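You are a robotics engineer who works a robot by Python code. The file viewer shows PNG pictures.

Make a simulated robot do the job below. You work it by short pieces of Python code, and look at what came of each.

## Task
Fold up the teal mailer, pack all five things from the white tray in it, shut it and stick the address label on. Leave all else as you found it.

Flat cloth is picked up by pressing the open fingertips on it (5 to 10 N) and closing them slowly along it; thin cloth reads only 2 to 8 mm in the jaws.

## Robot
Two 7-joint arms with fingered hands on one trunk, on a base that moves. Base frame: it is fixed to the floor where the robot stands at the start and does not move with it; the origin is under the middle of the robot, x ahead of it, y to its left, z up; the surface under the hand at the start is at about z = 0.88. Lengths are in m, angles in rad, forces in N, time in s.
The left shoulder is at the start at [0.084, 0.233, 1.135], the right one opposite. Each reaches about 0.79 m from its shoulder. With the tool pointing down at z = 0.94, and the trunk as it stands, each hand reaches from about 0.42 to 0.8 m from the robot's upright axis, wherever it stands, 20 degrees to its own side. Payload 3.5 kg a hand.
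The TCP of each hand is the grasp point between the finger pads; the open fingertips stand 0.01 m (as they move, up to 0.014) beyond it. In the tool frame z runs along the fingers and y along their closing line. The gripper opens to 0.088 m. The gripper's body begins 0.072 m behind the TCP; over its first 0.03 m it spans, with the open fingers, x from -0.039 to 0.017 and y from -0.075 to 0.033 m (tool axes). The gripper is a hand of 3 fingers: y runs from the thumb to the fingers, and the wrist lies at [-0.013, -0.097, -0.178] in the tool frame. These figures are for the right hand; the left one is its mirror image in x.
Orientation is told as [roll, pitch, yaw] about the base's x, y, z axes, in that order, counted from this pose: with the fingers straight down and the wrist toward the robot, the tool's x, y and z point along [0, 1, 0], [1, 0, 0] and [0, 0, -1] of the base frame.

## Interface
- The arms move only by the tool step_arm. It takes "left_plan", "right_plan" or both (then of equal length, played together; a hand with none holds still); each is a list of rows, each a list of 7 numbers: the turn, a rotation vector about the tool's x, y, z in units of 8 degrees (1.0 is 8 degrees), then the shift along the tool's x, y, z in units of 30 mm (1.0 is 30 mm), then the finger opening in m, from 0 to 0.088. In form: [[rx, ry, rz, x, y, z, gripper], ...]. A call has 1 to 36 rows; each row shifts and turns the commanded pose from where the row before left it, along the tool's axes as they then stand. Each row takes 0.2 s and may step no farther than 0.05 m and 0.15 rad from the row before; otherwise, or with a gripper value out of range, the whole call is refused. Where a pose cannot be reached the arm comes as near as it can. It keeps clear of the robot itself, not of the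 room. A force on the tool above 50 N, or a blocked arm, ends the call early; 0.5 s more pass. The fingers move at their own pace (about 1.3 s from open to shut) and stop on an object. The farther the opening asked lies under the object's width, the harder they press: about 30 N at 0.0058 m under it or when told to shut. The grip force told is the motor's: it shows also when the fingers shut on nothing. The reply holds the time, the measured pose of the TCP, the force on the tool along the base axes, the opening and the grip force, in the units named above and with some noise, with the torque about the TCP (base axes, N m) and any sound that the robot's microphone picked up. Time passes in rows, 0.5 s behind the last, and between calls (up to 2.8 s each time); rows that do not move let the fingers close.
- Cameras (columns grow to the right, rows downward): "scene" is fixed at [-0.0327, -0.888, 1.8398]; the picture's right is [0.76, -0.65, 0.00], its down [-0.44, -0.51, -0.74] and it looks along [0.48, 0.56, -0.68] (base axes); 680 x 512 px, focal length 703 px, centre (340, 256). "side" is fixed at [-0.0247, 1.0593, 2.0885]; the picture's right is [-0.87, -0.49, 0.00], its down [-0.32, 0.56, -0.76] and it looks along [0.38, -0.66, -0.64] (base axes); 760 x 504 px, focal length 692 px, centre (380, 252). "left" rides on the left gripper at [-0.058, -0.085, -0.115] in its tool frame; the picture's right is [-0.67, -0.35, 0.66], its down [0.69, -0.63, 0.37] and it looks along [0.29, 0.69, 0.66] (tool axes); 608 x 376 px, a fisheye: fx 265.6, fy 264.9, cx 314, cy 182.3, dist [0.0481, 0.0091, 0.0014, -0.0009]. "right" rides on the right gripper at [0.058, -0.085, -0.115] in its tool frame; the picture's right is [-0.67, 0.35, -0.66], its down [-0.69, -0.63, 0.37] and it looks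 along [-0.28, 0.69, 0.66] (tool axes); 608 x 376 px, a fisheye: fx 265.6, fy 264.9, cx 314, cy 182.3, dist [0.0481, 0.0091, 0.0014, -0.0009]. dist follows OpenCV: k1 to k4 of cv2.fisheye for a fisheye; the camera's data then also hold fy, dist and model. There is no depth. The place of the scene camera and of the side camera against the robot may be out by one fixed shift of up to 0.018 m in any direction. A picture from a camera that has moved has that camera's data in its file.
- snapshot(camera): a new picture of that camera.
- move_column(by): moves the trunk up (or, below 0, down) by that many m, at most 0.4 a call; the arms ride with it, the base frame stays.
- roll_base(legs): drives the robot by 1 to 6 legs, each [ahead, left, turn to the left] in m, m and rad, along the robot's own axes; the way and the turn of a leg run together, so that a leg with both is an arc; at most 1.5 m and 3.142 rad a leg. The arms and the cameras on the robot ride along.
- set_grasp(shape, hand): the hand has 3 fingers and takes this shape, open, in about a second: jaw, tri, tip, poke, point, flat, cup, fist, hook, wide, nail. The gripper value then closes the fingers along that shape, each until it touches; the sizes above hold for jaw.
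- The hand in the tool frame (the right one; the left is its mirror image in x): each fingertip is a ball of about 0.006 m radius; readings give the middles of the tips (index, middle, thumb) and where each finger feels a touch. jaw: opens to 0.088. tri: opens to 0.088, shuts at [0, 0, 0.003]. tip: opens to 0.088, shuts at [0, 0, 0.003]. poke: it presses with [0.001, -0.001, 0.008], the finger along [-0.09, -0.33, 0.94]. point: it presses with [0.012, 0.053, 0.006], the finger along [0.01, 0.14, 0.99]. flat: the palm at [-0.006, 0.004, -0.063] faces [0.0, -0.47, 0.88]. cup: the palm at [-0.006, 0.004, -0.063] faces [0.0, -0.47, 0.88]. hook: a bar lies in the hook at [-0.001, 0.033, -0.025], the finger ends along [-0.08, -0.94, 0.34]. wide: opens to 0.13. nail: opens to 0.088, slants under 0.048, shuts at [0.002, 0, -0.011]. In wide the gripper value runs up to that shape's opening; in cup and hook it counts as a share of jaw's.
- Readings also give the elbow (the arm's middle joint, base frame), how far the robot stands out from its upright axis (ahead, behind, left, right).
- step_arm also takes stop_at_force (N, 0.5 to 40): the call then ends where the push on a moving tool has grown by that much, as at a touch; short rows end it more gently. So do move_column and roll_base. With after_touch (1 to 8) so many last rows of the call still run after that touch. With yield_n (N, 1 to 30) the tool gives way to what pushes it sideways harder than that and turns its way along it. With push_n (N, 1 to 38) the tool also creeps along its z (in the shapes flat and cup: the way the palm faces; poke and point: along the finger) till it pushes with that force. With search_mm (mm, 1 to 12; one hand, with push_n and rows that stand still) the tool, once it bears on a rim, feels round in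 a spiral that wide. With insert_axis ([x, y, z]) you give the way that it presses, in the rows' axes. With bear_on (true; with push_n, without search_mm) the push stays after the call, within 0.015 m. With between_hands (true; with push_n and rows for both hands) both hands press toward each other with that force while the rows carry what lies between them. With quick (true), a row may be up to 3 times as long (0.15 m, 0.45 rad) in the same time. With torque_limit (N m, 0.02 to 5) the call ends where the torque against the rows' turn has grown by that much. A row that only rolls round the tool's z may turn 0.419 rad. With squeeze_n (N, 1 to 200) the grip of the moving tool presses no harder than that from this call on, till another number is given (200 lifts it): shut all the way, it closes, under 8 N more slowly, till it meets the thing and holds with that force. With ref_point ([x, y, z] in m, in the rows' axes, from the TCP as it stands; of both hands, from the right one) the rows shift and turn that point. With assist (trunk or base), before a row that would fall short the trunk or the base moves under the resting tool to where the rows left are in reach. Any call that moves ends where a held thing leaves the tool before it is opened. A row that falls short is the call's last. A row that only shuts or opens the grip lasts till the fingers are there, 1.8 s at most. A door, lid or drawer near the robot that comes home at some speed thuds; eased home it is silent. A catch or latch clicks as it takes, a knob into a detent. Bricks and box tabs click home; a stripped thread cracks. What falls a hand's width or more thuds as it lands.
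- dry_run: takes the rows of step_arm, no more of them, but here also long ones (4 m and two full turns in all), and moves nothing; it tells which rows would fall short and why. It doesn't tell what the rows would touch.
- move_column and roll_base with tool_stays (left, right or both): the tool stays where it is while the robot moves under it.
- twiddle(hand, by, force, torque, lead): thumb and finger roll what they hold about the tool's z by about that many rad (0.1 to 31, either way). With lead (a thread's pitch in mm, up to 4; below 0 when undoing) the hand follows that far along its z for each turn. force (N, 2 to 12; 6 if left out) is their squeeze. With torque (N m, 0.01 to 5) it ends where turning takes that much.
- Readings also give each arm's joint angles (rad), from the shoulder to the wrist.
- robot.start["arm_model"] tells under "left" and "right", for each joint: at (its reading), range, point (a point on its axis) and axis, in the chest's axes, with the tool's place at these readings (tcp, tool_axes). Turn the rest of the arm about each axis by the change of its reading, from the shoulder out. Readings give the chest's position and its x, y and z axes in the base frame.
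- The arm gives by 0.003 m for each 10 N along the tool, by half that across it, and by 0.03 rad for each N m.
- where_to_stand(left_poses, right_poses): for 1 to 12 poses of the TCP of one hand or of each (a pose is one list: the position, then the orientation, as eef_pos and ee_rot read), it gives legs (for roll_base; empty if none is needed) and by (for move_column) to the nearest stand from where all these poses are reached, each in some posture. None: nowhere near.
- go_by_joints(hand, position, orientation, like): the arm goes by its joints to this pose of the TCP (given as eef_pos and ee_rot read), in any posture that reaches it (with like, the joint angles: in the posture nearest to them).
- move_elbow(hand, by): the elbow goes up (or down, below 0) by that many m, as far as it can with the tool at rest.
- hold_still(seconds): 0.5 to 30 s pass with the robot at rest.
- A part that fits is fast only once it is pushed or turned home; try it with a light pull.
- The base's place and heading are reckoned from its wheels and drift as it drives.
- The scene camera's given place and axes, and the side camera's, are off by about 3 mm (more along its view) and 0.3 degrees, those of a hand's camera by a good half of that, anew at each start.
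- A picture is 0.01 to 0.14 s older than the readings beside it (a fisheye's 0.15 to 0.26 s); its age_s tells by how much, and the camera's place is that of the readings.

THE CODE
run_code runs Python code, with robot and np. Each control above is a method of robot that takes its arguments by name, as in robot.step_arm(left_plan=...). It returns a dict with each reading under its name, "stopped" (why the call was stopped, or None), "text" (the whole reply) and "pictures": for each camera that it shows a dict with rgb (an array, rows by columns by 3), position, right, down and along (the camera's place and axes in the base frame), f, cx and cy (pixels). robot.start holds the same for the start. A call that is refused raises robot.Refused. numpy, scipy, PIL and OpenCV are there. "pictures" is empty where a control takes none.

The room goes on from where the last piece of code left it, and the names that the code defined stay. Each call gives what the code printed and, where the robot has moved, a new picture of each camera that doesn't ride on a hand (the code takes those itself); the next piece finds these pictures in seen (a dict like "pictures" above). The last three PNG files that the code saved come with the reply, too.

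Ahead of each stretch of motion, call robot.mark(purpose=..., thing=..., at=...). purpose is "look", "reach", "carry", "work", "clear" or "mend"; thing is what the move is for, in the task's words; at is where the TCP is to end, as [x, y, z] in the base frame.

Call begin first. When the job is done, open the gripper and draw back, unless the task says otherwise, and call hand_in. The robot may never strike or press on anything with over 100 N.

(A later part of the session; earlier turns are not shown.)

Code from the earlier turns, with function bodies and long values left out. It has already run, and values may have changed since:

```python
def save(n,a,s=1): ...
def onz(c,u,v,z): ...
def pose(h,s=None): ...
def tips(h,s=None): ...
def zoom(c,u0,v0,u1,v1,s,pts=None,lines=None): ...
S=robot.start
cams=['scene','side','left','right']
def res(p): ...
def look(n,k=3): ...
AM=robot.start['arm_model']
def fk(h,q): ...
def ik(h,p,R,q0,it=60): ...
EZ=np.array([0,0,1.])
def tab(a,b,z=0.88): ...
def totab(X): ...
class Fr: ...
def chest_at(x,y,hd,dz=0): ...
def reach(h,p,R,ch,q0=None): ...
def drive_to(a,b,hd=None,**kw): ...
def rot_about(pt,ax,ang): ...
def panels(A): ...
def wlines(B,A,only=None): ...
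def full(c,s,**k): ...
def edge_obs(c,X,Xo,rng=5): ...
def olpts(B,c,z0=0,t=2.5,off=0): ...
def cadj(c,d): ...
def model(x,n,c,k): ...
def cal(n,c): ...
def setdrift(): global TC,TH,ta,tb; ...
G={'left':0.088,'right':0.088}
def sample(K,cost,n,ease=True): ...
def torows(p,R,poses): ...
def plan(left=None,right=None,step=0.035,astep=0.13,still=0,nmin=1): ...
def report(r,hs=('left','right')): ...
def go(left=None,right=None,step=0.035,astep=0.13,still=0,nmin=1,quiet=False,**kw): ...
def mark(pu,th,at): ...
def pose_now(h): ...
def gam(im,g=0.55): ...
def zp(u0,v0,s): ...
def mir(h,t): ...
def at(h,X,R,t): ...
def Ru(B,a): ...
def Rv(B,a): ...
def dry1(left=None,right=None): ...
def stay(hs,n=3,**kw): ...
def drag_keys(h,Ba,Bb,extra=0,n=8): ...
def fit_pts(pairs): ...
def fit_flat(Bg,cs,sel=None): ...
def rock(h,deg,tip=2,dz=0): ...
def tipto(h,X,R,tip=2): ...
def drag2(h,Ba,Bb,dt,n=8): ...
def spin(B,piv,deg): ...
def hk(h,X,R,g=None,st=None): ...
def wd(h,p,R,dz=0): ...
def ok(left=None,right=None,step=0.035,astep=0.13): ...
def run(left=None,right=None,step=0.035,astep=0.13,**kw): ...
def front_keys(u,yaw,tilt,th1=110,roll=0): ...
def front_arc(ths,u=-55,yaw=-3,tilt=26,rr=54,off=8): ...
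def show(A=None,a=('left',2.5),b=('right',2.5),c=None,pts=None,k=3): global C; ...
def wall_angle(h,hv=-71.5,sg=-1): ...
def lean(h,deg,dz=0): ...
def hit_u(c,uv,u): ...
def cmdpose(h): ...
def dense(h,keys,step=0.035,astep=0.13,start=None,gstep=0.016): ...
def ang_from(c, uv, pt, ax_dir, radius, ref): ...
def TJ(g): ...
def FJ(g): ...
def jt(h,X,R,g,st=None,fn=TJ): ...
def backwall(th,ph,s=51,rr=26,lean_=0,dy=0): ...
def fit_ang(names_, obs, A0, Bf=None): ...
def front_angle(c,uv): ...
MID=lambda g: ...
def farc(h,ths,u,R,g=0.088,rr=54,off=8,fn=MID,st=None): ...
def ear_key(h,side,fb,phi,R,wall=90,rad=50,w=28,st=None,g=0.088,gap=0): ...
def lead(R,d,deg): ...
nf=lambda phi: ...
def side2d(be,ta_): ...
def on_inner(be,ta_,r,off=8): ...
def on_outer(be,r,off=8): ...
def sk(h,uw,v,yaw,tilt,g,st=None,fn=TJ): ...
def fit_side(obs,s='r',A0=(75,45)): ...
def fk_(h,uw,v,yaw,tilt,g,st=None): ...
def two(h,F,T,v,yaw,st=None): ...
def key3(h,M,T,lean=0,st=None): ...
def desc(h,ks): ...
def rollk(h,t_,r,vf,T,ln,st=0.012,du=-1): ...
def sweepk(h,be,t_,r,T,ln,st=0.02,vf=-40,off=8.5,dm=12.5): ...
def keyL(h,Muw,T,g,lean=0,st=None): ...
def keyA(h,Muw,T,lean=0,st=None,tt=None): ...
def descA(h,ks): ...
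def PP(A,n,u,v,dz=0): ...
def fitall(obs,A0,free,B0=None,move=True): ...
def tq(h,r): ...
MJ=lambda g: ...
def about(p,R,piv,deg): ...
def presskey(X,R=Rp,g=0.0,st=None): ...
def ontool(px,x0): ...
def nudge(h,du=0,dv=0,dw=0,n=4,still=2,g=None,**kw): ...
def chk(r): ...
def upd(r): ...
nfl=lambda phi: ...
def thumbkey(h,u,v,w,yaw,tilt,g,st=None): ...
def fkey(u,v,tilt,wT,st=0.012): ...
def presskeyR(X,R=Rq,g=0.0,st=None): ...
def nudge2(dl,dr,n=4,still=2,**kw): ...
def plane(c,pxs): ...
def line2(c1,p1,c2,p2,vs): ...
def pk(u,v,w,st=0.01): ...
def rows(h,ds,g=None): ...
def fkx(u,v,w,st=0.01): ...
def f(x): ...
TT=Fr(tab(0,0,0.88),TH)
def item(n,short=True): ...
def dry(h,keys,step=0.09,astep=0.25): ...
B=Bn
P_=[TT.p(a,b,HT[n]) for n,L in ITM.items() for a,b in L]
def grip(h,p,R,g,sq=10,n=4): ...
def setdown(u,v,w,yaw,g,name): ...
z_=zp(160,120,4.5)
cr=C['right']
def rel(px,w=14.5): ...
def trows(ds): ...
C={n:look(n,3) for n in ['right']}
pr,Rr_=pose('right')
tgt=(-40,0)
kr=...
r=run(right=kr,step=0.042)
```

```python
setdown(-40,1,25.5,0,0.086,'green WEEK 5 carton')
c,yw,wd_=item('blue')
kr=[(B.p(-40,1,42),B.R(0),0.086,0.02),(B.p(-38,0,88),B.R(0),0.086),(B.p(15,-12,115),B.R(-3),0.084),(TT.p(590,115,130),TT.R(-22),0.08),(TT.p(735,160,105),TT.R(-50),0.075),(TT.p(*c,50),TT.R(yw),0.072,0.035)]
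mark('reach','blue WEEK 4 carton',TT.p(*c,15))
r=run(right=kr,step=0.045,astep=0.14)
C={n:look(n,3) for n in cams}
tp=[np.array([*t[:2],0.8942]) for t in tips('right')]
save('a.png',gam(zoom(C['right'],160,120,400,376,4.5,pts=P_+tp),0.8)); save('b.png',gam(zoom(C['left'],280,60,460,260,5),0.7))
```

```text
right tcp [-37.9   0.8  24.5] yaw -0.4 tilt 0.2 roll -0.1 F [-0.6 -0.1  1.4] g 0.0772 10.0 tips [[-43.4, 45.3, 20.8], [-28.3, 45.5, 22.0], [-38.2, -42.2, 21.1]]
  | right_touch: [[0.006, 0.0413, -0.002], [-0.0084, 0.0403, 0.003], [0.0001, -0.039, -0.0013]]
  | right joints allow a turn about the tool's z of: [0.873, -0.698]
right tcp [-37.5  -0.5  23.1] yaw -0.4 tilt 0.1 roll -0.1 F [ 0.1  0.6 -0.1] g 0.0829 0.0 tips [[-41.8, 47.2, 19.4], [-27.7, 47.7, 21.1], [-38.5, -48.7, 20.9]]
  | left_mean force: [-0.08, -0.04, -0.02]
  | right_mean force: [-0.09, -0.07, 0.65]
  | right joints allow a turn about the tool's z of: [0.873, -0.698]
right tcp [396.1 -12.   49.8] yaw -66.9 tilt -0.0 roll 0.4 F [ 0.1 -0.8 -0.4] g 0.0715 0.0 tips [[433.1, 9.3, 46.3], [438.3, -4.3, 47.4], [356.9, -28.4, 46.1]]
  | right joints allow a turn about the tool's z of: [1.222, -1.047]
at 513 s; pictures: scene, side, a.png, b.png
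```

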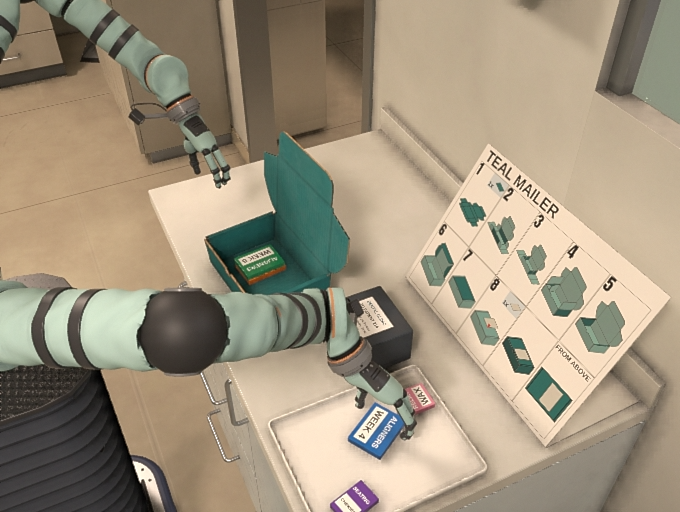

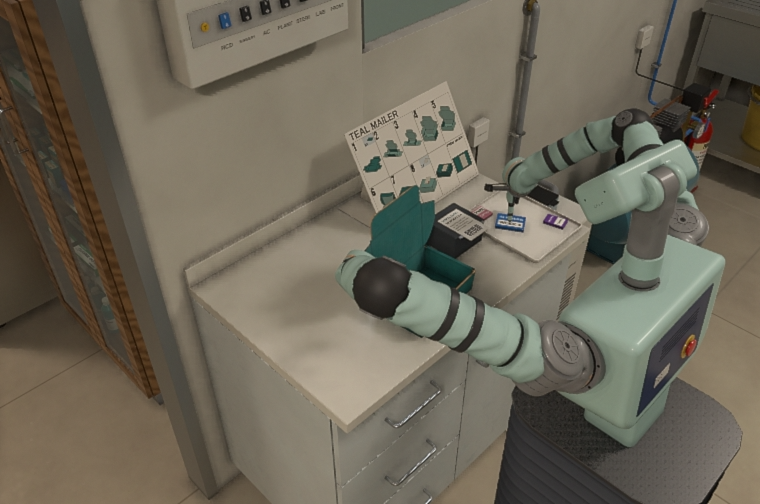

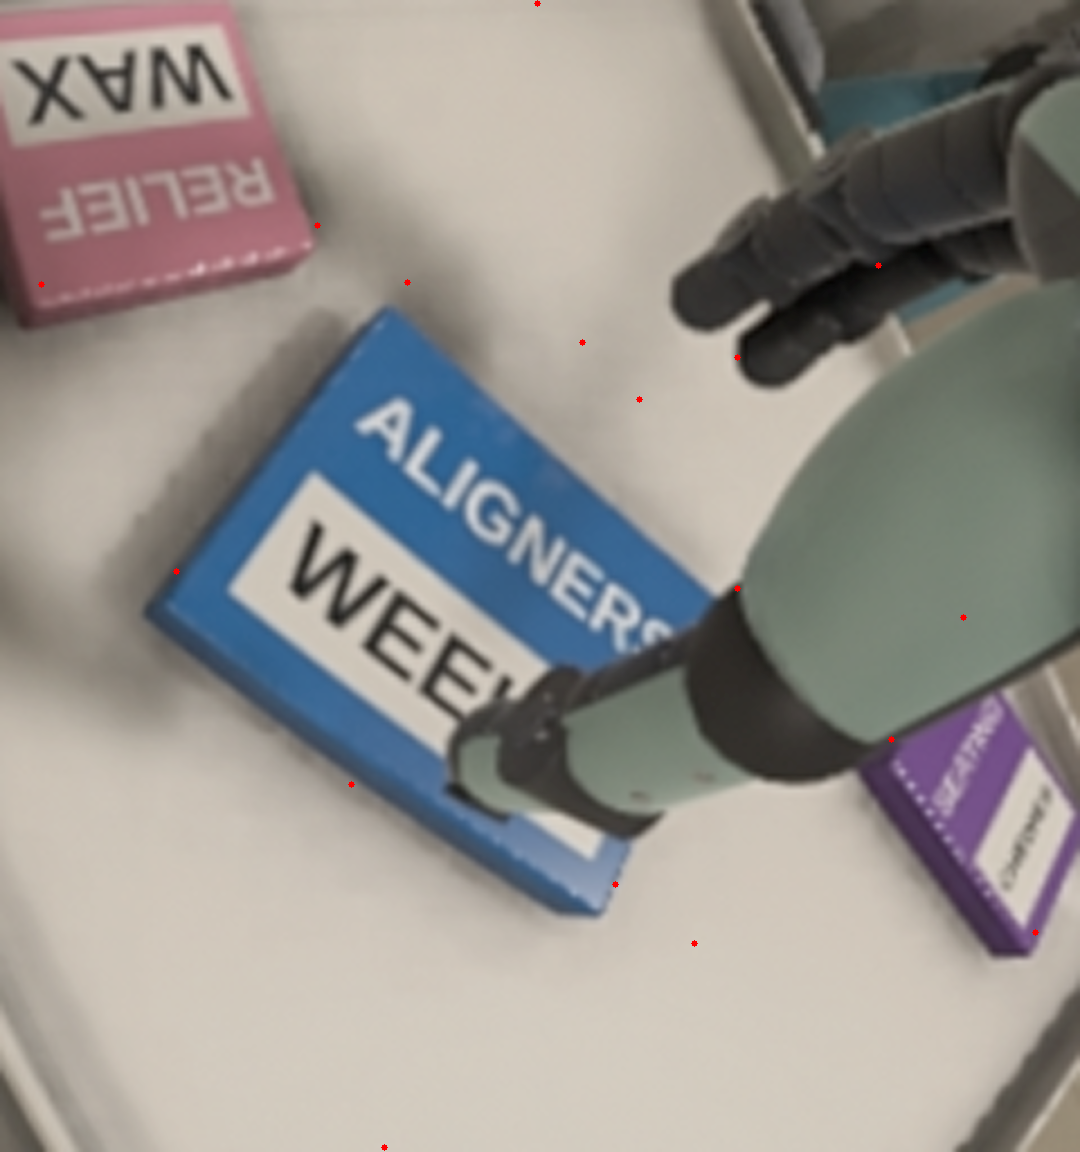

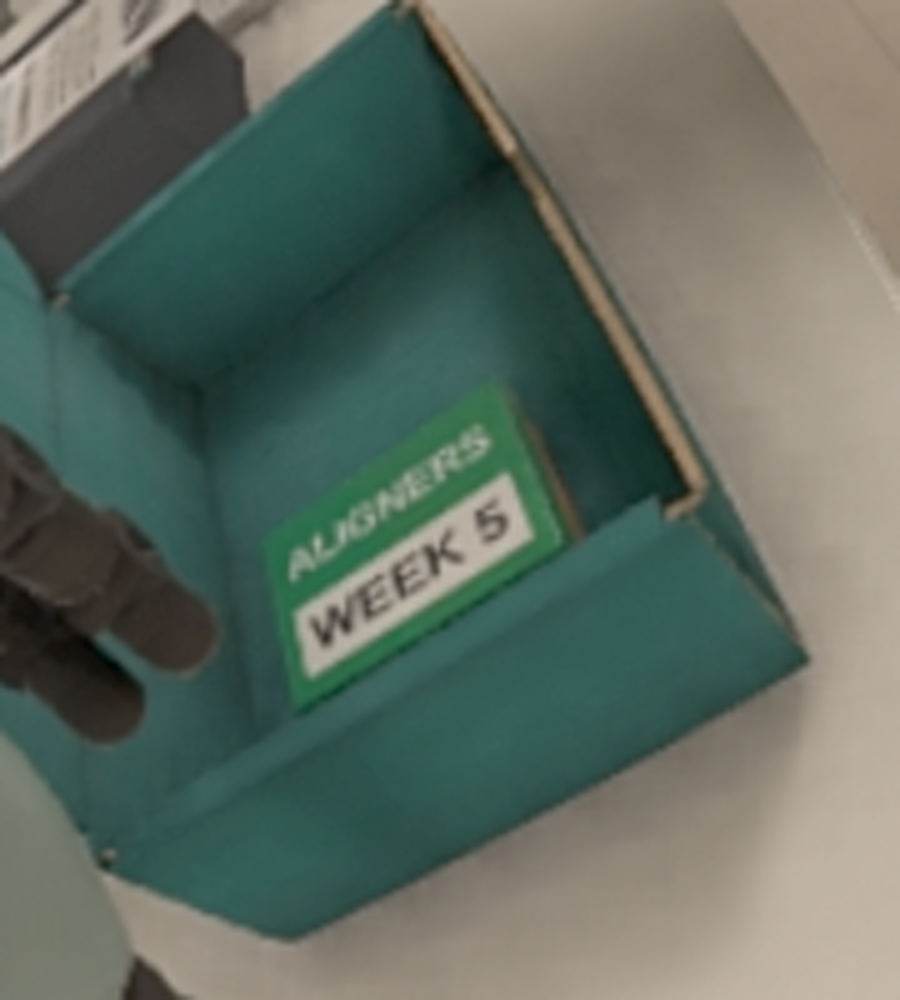

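```python
cr=C['right']; pr,Rr_=pose('right')
e=[rel((390,305)),rel((712,596)),rel((165,603)),rel((600,912))]; print(e)
dy=float((e[0][1]+e[1][1]+e[2][1]+e[3][1])/4); dx=float((e[2][0]+e[3][0])/2+2); dz=(pr[2]-0.88)*1000-15.5; print(dx,dy,dz)
def down_grip(name,dx,dy,dz,g):
    pr,Rr_=pose('right'); mark('reach',name,pr+Rr_@np.array([dx,dy,dz])/1000)
    r=upd(robot.step_arm(right_plan=trows([(dx*a,dy*a,dz*b,g) for a,b in [(0.5,0.25),(0.4,0.35),(0.1,0.25),(0,0.15)]]))); report(r,['right']); G['right']=g
    if r['stopped'] or abs(r['right_ft_force'][2])>6: return None
    G['right']=0.0; return stay(['right'],4,squeeze_n=10)
r=down_grip('blue WEEK 4 carton',dx,dy,dz,0.072)
if r is not None and 0.052<r['right_grip_width']<0.063:
    pr,Rr_=pose('right'); tgt=(43,11)
    kr=[(pr+0.004*EZ,Rr_,0.0,0.004),(pr+0.035*EZ,Rr_,0.0,0.02),(TT.p(735,150,100),TT.R(-48),0.0),(TT.p(600,125,122),TT.R(-16),0.0),(B.p(tgt[0]+25,tgt[1]-8,114),B.R(-2),0.0),(B.p(*tgt,88),B.R(0),0.0,0.03),(B.p(*tgt,42),B.R(0),0.0,0.025)]
    mark('carry','blue WEEK 4 carton',B.p(*tgt,16))
    r=run(right=kr,step=0.042)
show(None,a=('right',2.0),b=('left',280,60,460,260,5),c=None)
```

```text
[array([34.7, 20.7]), array([-39.1,  20.1]), array([ 34.4, -38.3]), array([-43.6, -37.6])]
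-2.6000000000000014 -8.775 34.299999999999955
right tcp [385.  -18.9  16.1] yaw -67.0 tilt -0.1 roll 0.2 F [-0.6 -0.6  0. ] g 0.0718 0.0 tips [[422.1, 2.2, 12.6], [427.2, -11.4, 13.7], [345.7, -35.2, 12.4]]
  | right joints allow a turn about the tool's z of: [1.222, -1.222]
right tcp [385.1 -19.2  16.1] yaw -67.0 tilt -0.1 roll 0.2 F [-0.7 -0.7  0.9] g 0.0535 9.7 tips [[411.6, -2.5, 13.8], [417.8, -15.4, 12.4], [352.7, -33.7, 13.9]]
  | left_mean force: [-0.02, -0.19, 0.11]
  | right_mean force: [-0.17, -0.17, 0.03]
  | right_touch: [[0.0057, 0.0275, 0.0033], [-0.0082, 0.0277, 0.0025], [0.0006, -0.0324, 0.0023]]
  | right joints allow a turn about the tool's z of: [1.222, -1.222]
right tcp [41.7  9.1 42.2] yaw -0.0 tilt -0.3 roll -0.0 F [-1.4 -0.4 -0.8] g 0.0549 10.3 tips [[36.7, 40.0, 39.7], [51.0, 40.6, 38.4], [41.2, -27.2, 38.7]]
  | right_touch: [[0.005, 0.0281, 0.0041], [-0.0098, 0.0285, 0.003], [0.0016, -0.0318, 0.0026]]
  | right joints allow a turn about the tool's z of: [1.571, -0.698]
at 520 s; pictures: scene, side, a.png, b.png
```

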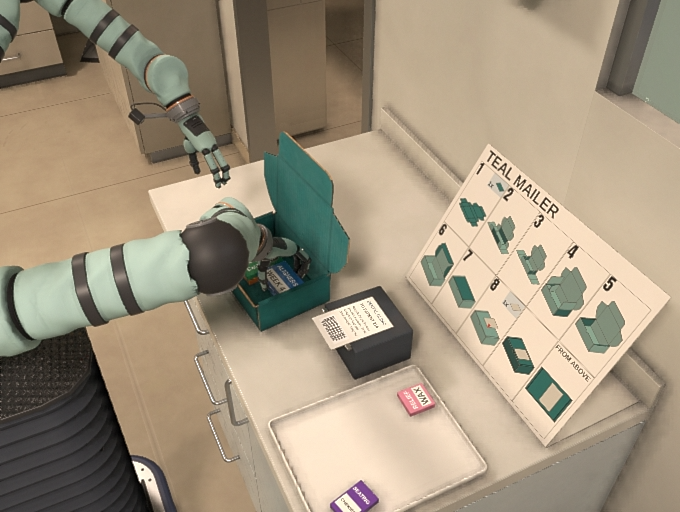

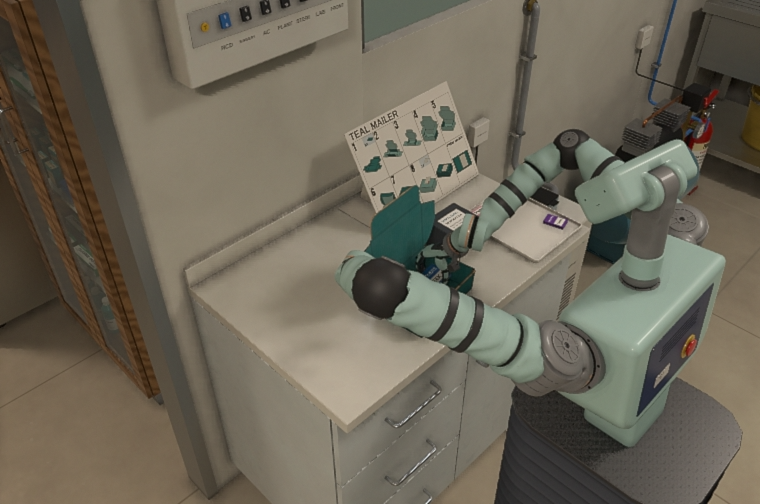

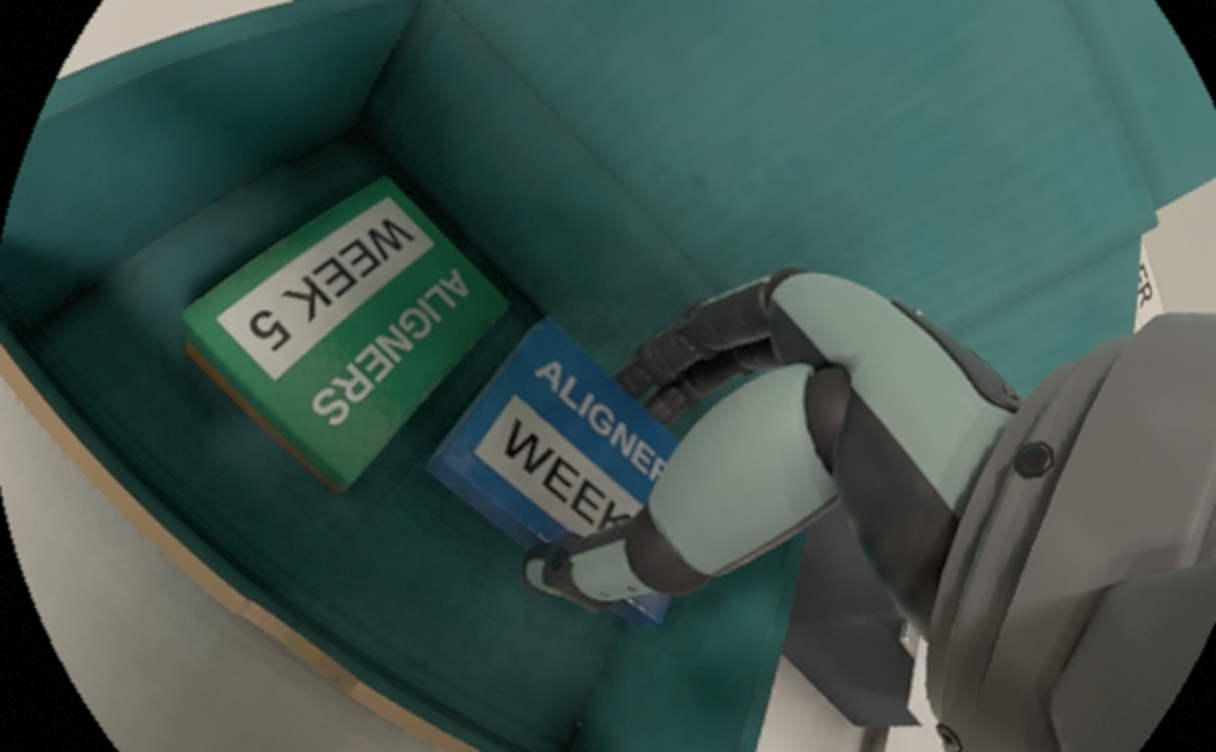

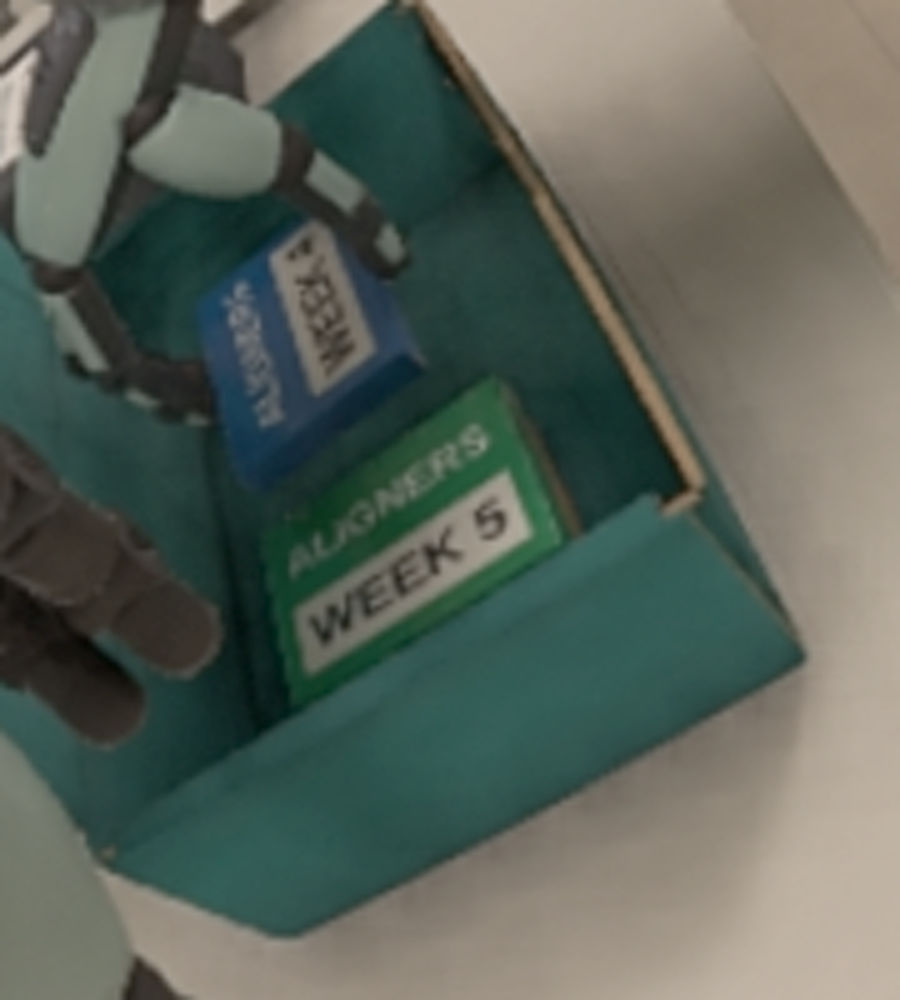

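```python
setdown(43,11,16,0,0.068,'blue WEEK 4 carton')
c,yw,wd_=item('purple',False)
kr=[(B.p(43,11,32),B.R(0),0.068,0.02),(B.p(45,8,88),B.R(0),0.068),(B.p(95,-12,113),B.R(1),0.07),(TT.p(650,100,115),TT.R(10),0.072),(TT.p(820,88,92),TT.R(14),0.072),(TT.p(c[0]-1,c[1],48),TT.R(yw),0.072,0.035)]
mark('reach','purple CHEWIES pack',TT.p(*c,15))
r=run(right=kr,step=0.045,astep=0.14)
C={n:look(n,3) for n in cams}
tp=[np.array([*t[:2],0.8942]) for t in tips('right')]
save('a.png',gam(zoom(C['right'],160,120,400,376,4.5,pts=P_+tp),0.8)); save('b.png',gam(zoom(C['left'],280,60,460,260,5),0.7))
```

```text
right tcp [45.4 10.4 13.9] yaw 0.4 tilt 0.3 roll 0.0 F [-0.1  0.4  0.7] g 0.0539 10.5 tips [[40.2, 41.3, 11.8], [54.5, 42.1, 10.5], [46.1, -26.2, 10.9]]
  | right_touch: [[0.0044, 0.0283, 0.0031], [-0.0099, 0.0279, 0.0027], [0.0003, -0.0322, 0.0028]]
  | right joints allow a turn about the tool's z of: [1.745, -0.698]
right tcp [45.1 10.4 13.5] yaw 0.4 tilt 0.3 roll 0.0 F [-0.2  0.4 -0.3] g 0.0683 0.0 tips [[39.6, 49.9, 10.9], [54.1, 51.3, 10.6], [45.1, -30.7, 10.4]]
  | left_mean force: [-0.23, -0.04, 0.04]
  | right_mean force: [-0.06, -0.24, 0.14]
  | right joints allow a turn about the tool's z of: [1.745, -0.698]
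right tcp [ 474.  -113.8   52.9] yaw 7.7 tilt -0.0 roll 0.1 F [ 0.2  0.1 -0.5] g 0.0711 0.0 tips [[463.1, -72.4, 49.9], [477.7, -72.3, 49.6], [479.0, -155.7, 51.1]]
  | right joints allow a turn about the tool's z of: [0.0, 0.0]
at 527 s; pictures: scene, side, a.png, b.png
```

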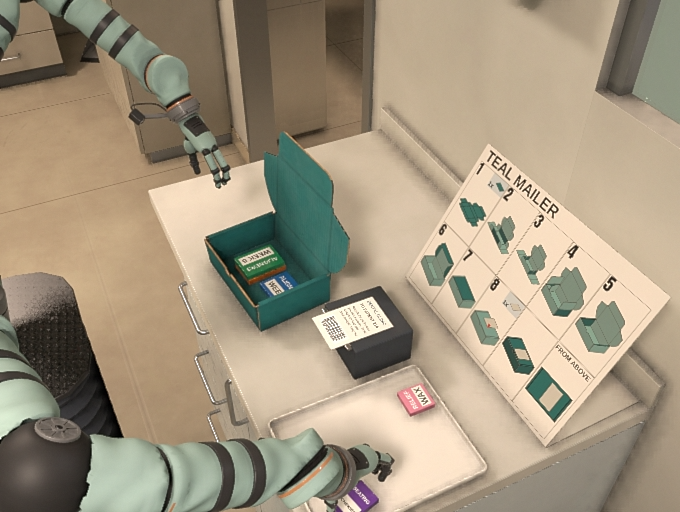

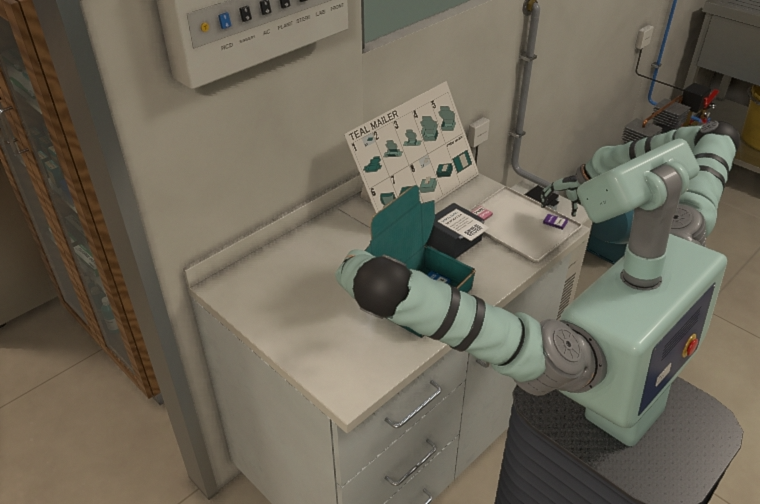

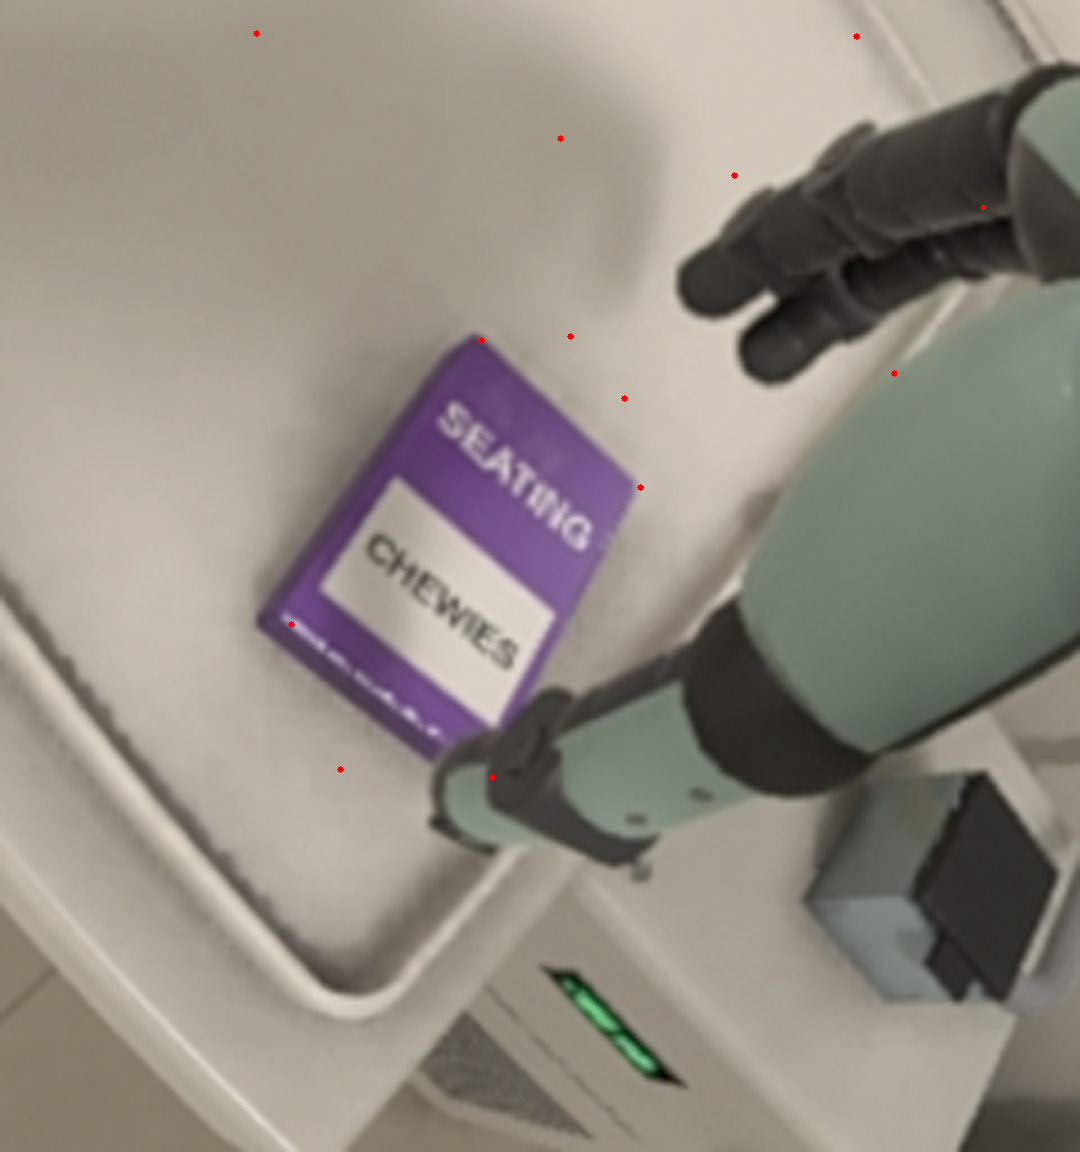

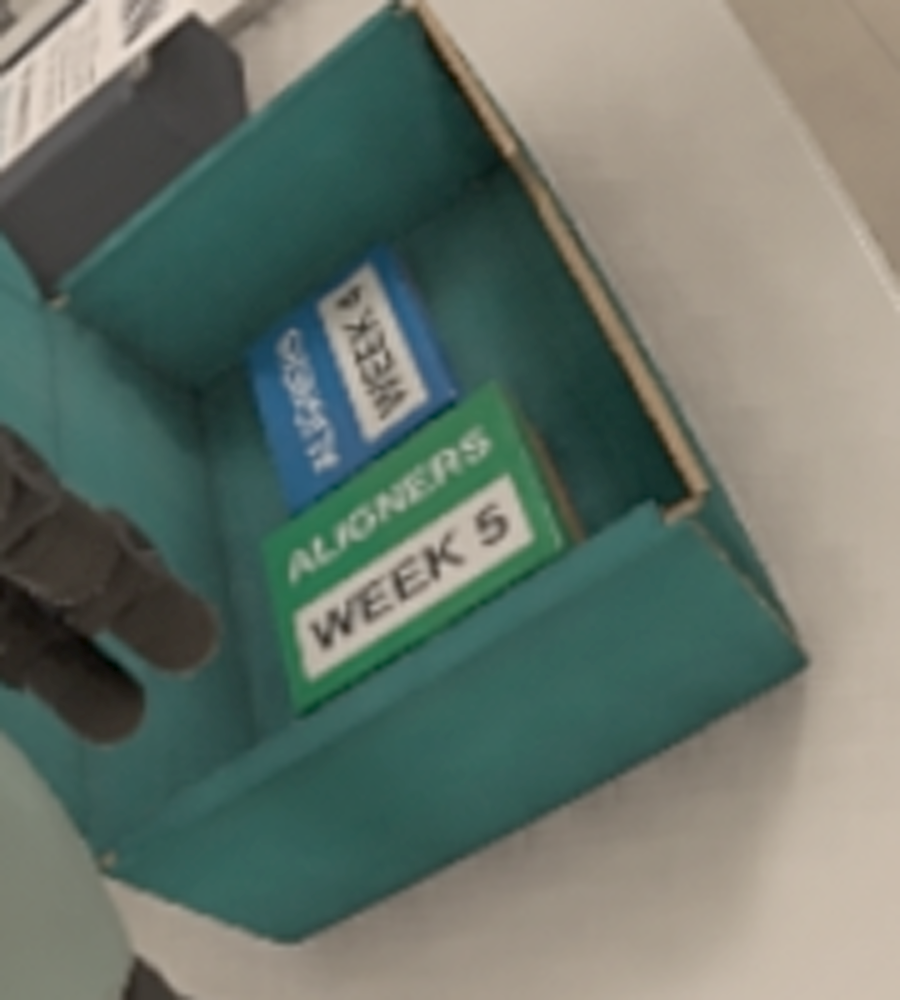

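```python
cr=C['right']; pr,Rr_=pose('right'); print(S['right_joint angles'],[j for j in AM['right']['range']])
e=[rel((478,334),13),rel((640,483),13),rel((280,612),13),rel((440,738),13)]; print(e)
dy=float(np.mean([q[1] for q in e])); dx=float((e[0][0]+e[1][0])/2+1); dz=(pr[2]-0.88)*1000-15; print(dx,dy,dz)
t=robot.dry_run(right_plan=trows([(dx/3,dy/3,dz/3,0.072)]*3))['text']; print(t)
if t.startswith('every'):
    r=down_grip('purple CHEWIES pack',dx,dy,dz,0.072)
    if r is not None and 0.05<r['right_grip_width']<0.063:
        pr,Rr_=pose('right'); tgt=(47,10)
        kr=[(pr+0.004*EZ,Rr_,0.0,0.004),(pr+0.035*EZ,Rr_,0.0,0.02),(TT.p(800,95,95),TT.R(12),0.0),(TT.p(620,115,120),TT.R(9),0.0),(B.p(tgt[0]+28,tgt[1]-8,114),B.R(0),0.0),(B.p(*tgt,88),B.R(0),0.0,0.03),(B.p(*tgt,50),B.R(0),0.0,0.025)]
        mark('carry','purple CHEWIES pack',B.p(*tgt,27))
        r=run(right=kr,step=0.042)
show(None,a=('right',2.0),b=('left',280,60,460,260,5),c=None)
```

```text
[1.48, 1.744, -1.962, 1.688, 2.201, -0.37, -0.293] [[-1.15192, 2.96706], [-0.40143, 2.56563], [-2.56563, 2.56563], [0.03491, 2.51327], [-2.86234, 2.86234], [-2.86234, 2.86234], [-3.00197, 3.00197]]
[array([18.6, 30.1]), array([-20.2,  29.9]), array([ 19.4, -28.9]), array([-10.5, -29.2])]
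0.20000000000000107 0.47500000000000053 37.89999999999995
every row is in reach
right fingertips at the last pose, as now bent (base frame): [[0.352, -0.516, 0.891], [0.35, -0.53, 0.891], [0.267, -0.518, 0.892]]
right tcp [ 475.  -114.5   14. ] yaw 7.7 tilt 0.1 roll 0.2 F [-0.2 -1.1  0.7] g 0.0711 0.1 tips [[464.0, -73.2, 11.1], [478.7, -73.0, 10.8], [479.9, -156.4, 12.1]]
  | right joints allow a turn about the tool's z of: [0.0, -4.014]
right tcp [ 473.5 -114.7   14.2] yaw 7.7 tilt 0.1 roll 0.1 F [-0.3  1.3  2.1] g 0.0551 10.1 tips [[464.2, -82.1, 11.3], [477.4, -80.2, 11.6], [477.8, -148.7, 11.0]]
  | left_mean force: [-0.13, 0.15, -0.02]
  | right_mean force: [0.31, 0.0, 1.57]
  | right_touch: [[0.0049, 0.0301, 0.0025], [-0.0092, 0.0304, 0.0055], [-0.0003, -0.0296, 0.0033]]
  | right joints allow a turn about the tool's z of: [0.0, -4.014]
right tcp [48.2  9.3 48. ] yaw 0.3 tilt -0.1 roll 0.1 F [-0.3  0.5 -0.5] g 0.0539 10.1 tips [[43.2, 42.8, 45.0], [58.2, 42.7, 44.7], [48.1, -25.0, 44.9]]
  | right_touch: [[0.005, 0.0294, 0.0026], [-0.0102, 0.0298, 0.0029], [0.0001, -0.0302, 0.0028]]
  | right joints allow a turn about the tool's z of: [1.745, -0.524]
at 534 s; pictures: scene, side, a.png, b.png
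```

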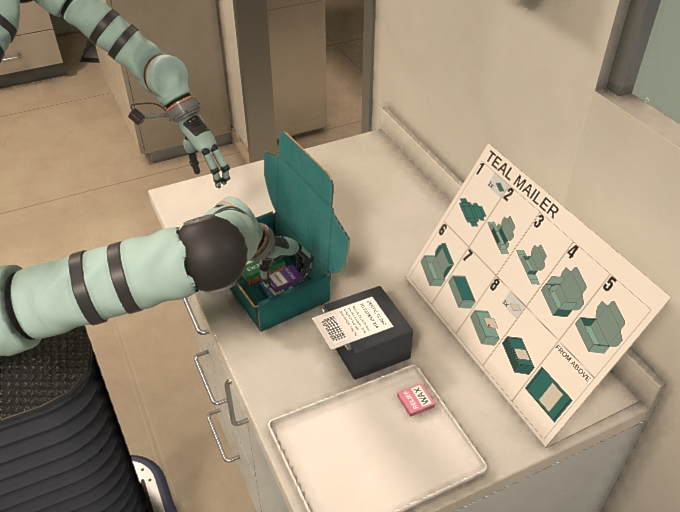

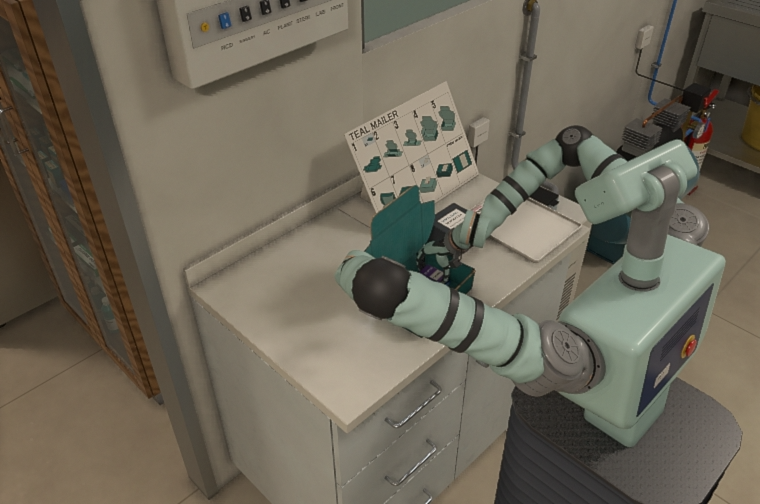

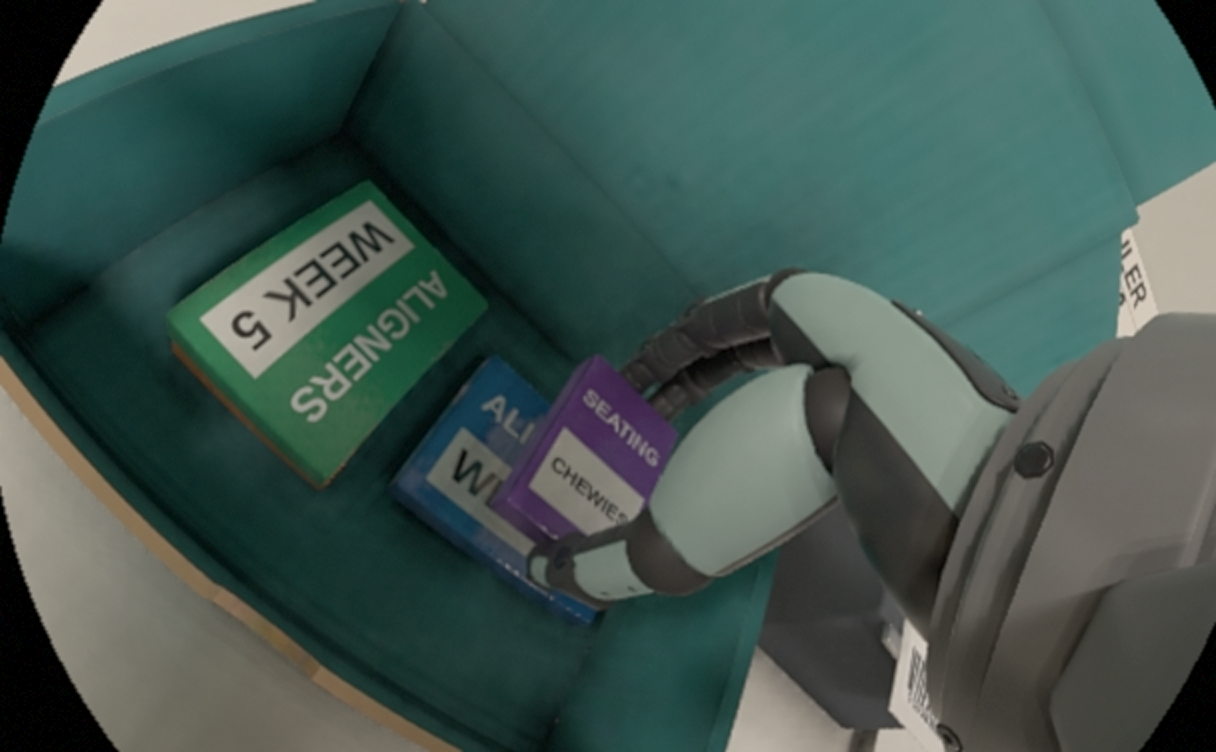

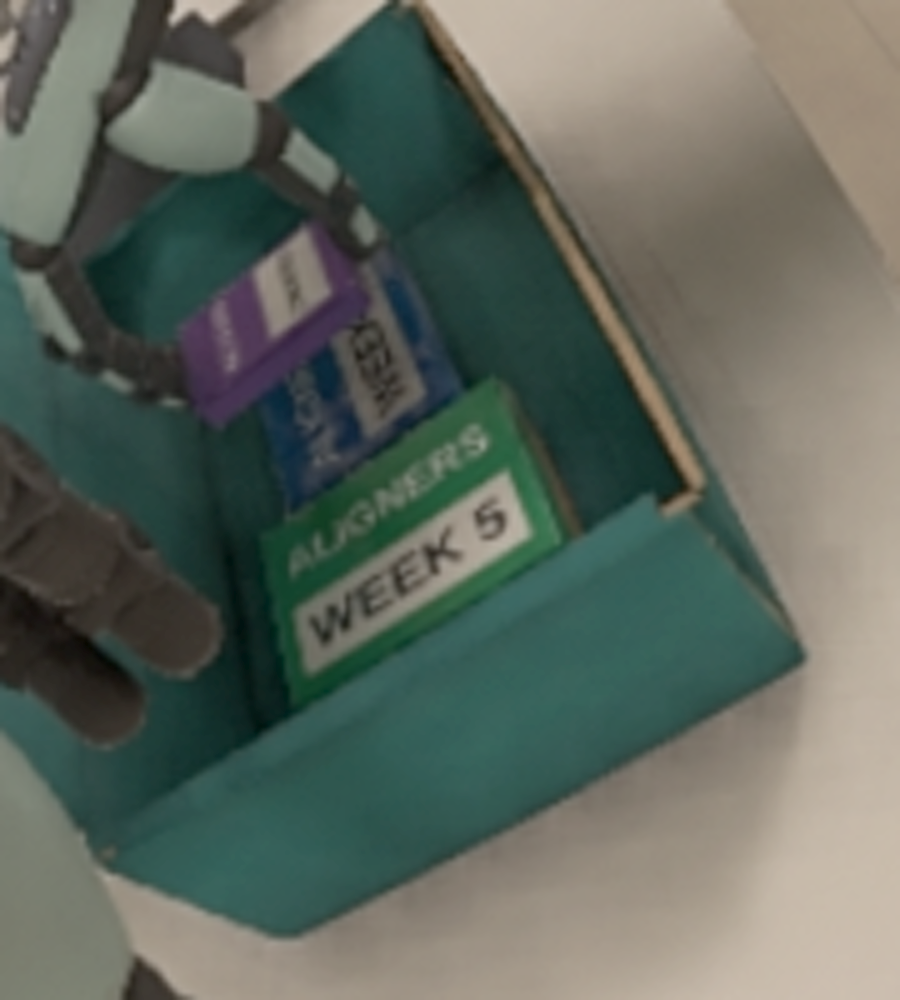

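```python
setdown(47,9,25.5,0,0.068,'purple CHEWIES pack')
c=item('pink')[0]; yw=-90.8
kr=[(B.p(47,9,42),B.R(0),0.068,0.02),(B.p(49,7,88),B.R(0),0.068),(B.p(95,-10,118),B.R(-12),0.066),(TT.p(620,160,135),TT.R(-42),0.064),(TT.p(728,232,108),TT.R(-78),0.06),(TT.p(c[0]-3,c[1],48),TT.R(yw),0.06,0.035)]
mark('reach','pink WAX pack',TT.p(*c,15))
r=run(right=kr,step=0.045,astep=0.14)
C={n:look(n,3) for n in cams}
tp=[np.array([*t[:2],0.8942]) for t in tips('right')]
save('a.png',gam(zoom(C['right'],160,120,400,376,4.5,pts=P_+tp),0.8)); save('b.png',gam(zoom(C['left'],280,60,460,260,5),0.7))
```

```text
right tcp [46.4  9.3 26.1] yaw -0.4 tilt -0.1 roll -0.3 F [-0.6  0.2  0.6] g 0.0539 10.0 tips [[41.8, 42.9, 23.1], [56.8, 42.6, 22.9], [45.9, -25.0, 22.9]]
  | right_touch: [[0.0045, 0.0287, 0.0023], [-0.0095, 0.0294, 0.0025], [-0.0003, -0.0302, 0.0028]]
  | right joints allow a turn about the tool's z of: [1.745, -0.698]
right tcp [46.5  9.5 26.3] yaw -0.4 tilt -0.1 roll -0.3 F [-0.9 -0.5  0.6] g 0.0673 0.0 tips [[42.3, 49.2, 22.7], [56.8, 49.3, 22.8], [46.3, -32.2, 24.2]]
  | left_mean force: [0.13, 0.08, -0.01]
  | right_mean force: [-0.08, 0.17, -0.05]
  | right joints allow a turn about the tool's z of: [1.745, -0.698]
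right tcp [376.6  71.2  45.8] yaw -97.5 tilt -0.2 roll 0.0 F [-0.3 -0.   1. ] g 0.0595 0.2 tips [[412.9, 71.8, 42.2], [411.0, 57.0, 43.1], [339.5, 75.8, 43.3]]
  | right joints allow a turn about the tool's z of: [0.175, -1.571]
at 541 s; pictures: scene, side, a.png, b.png
```

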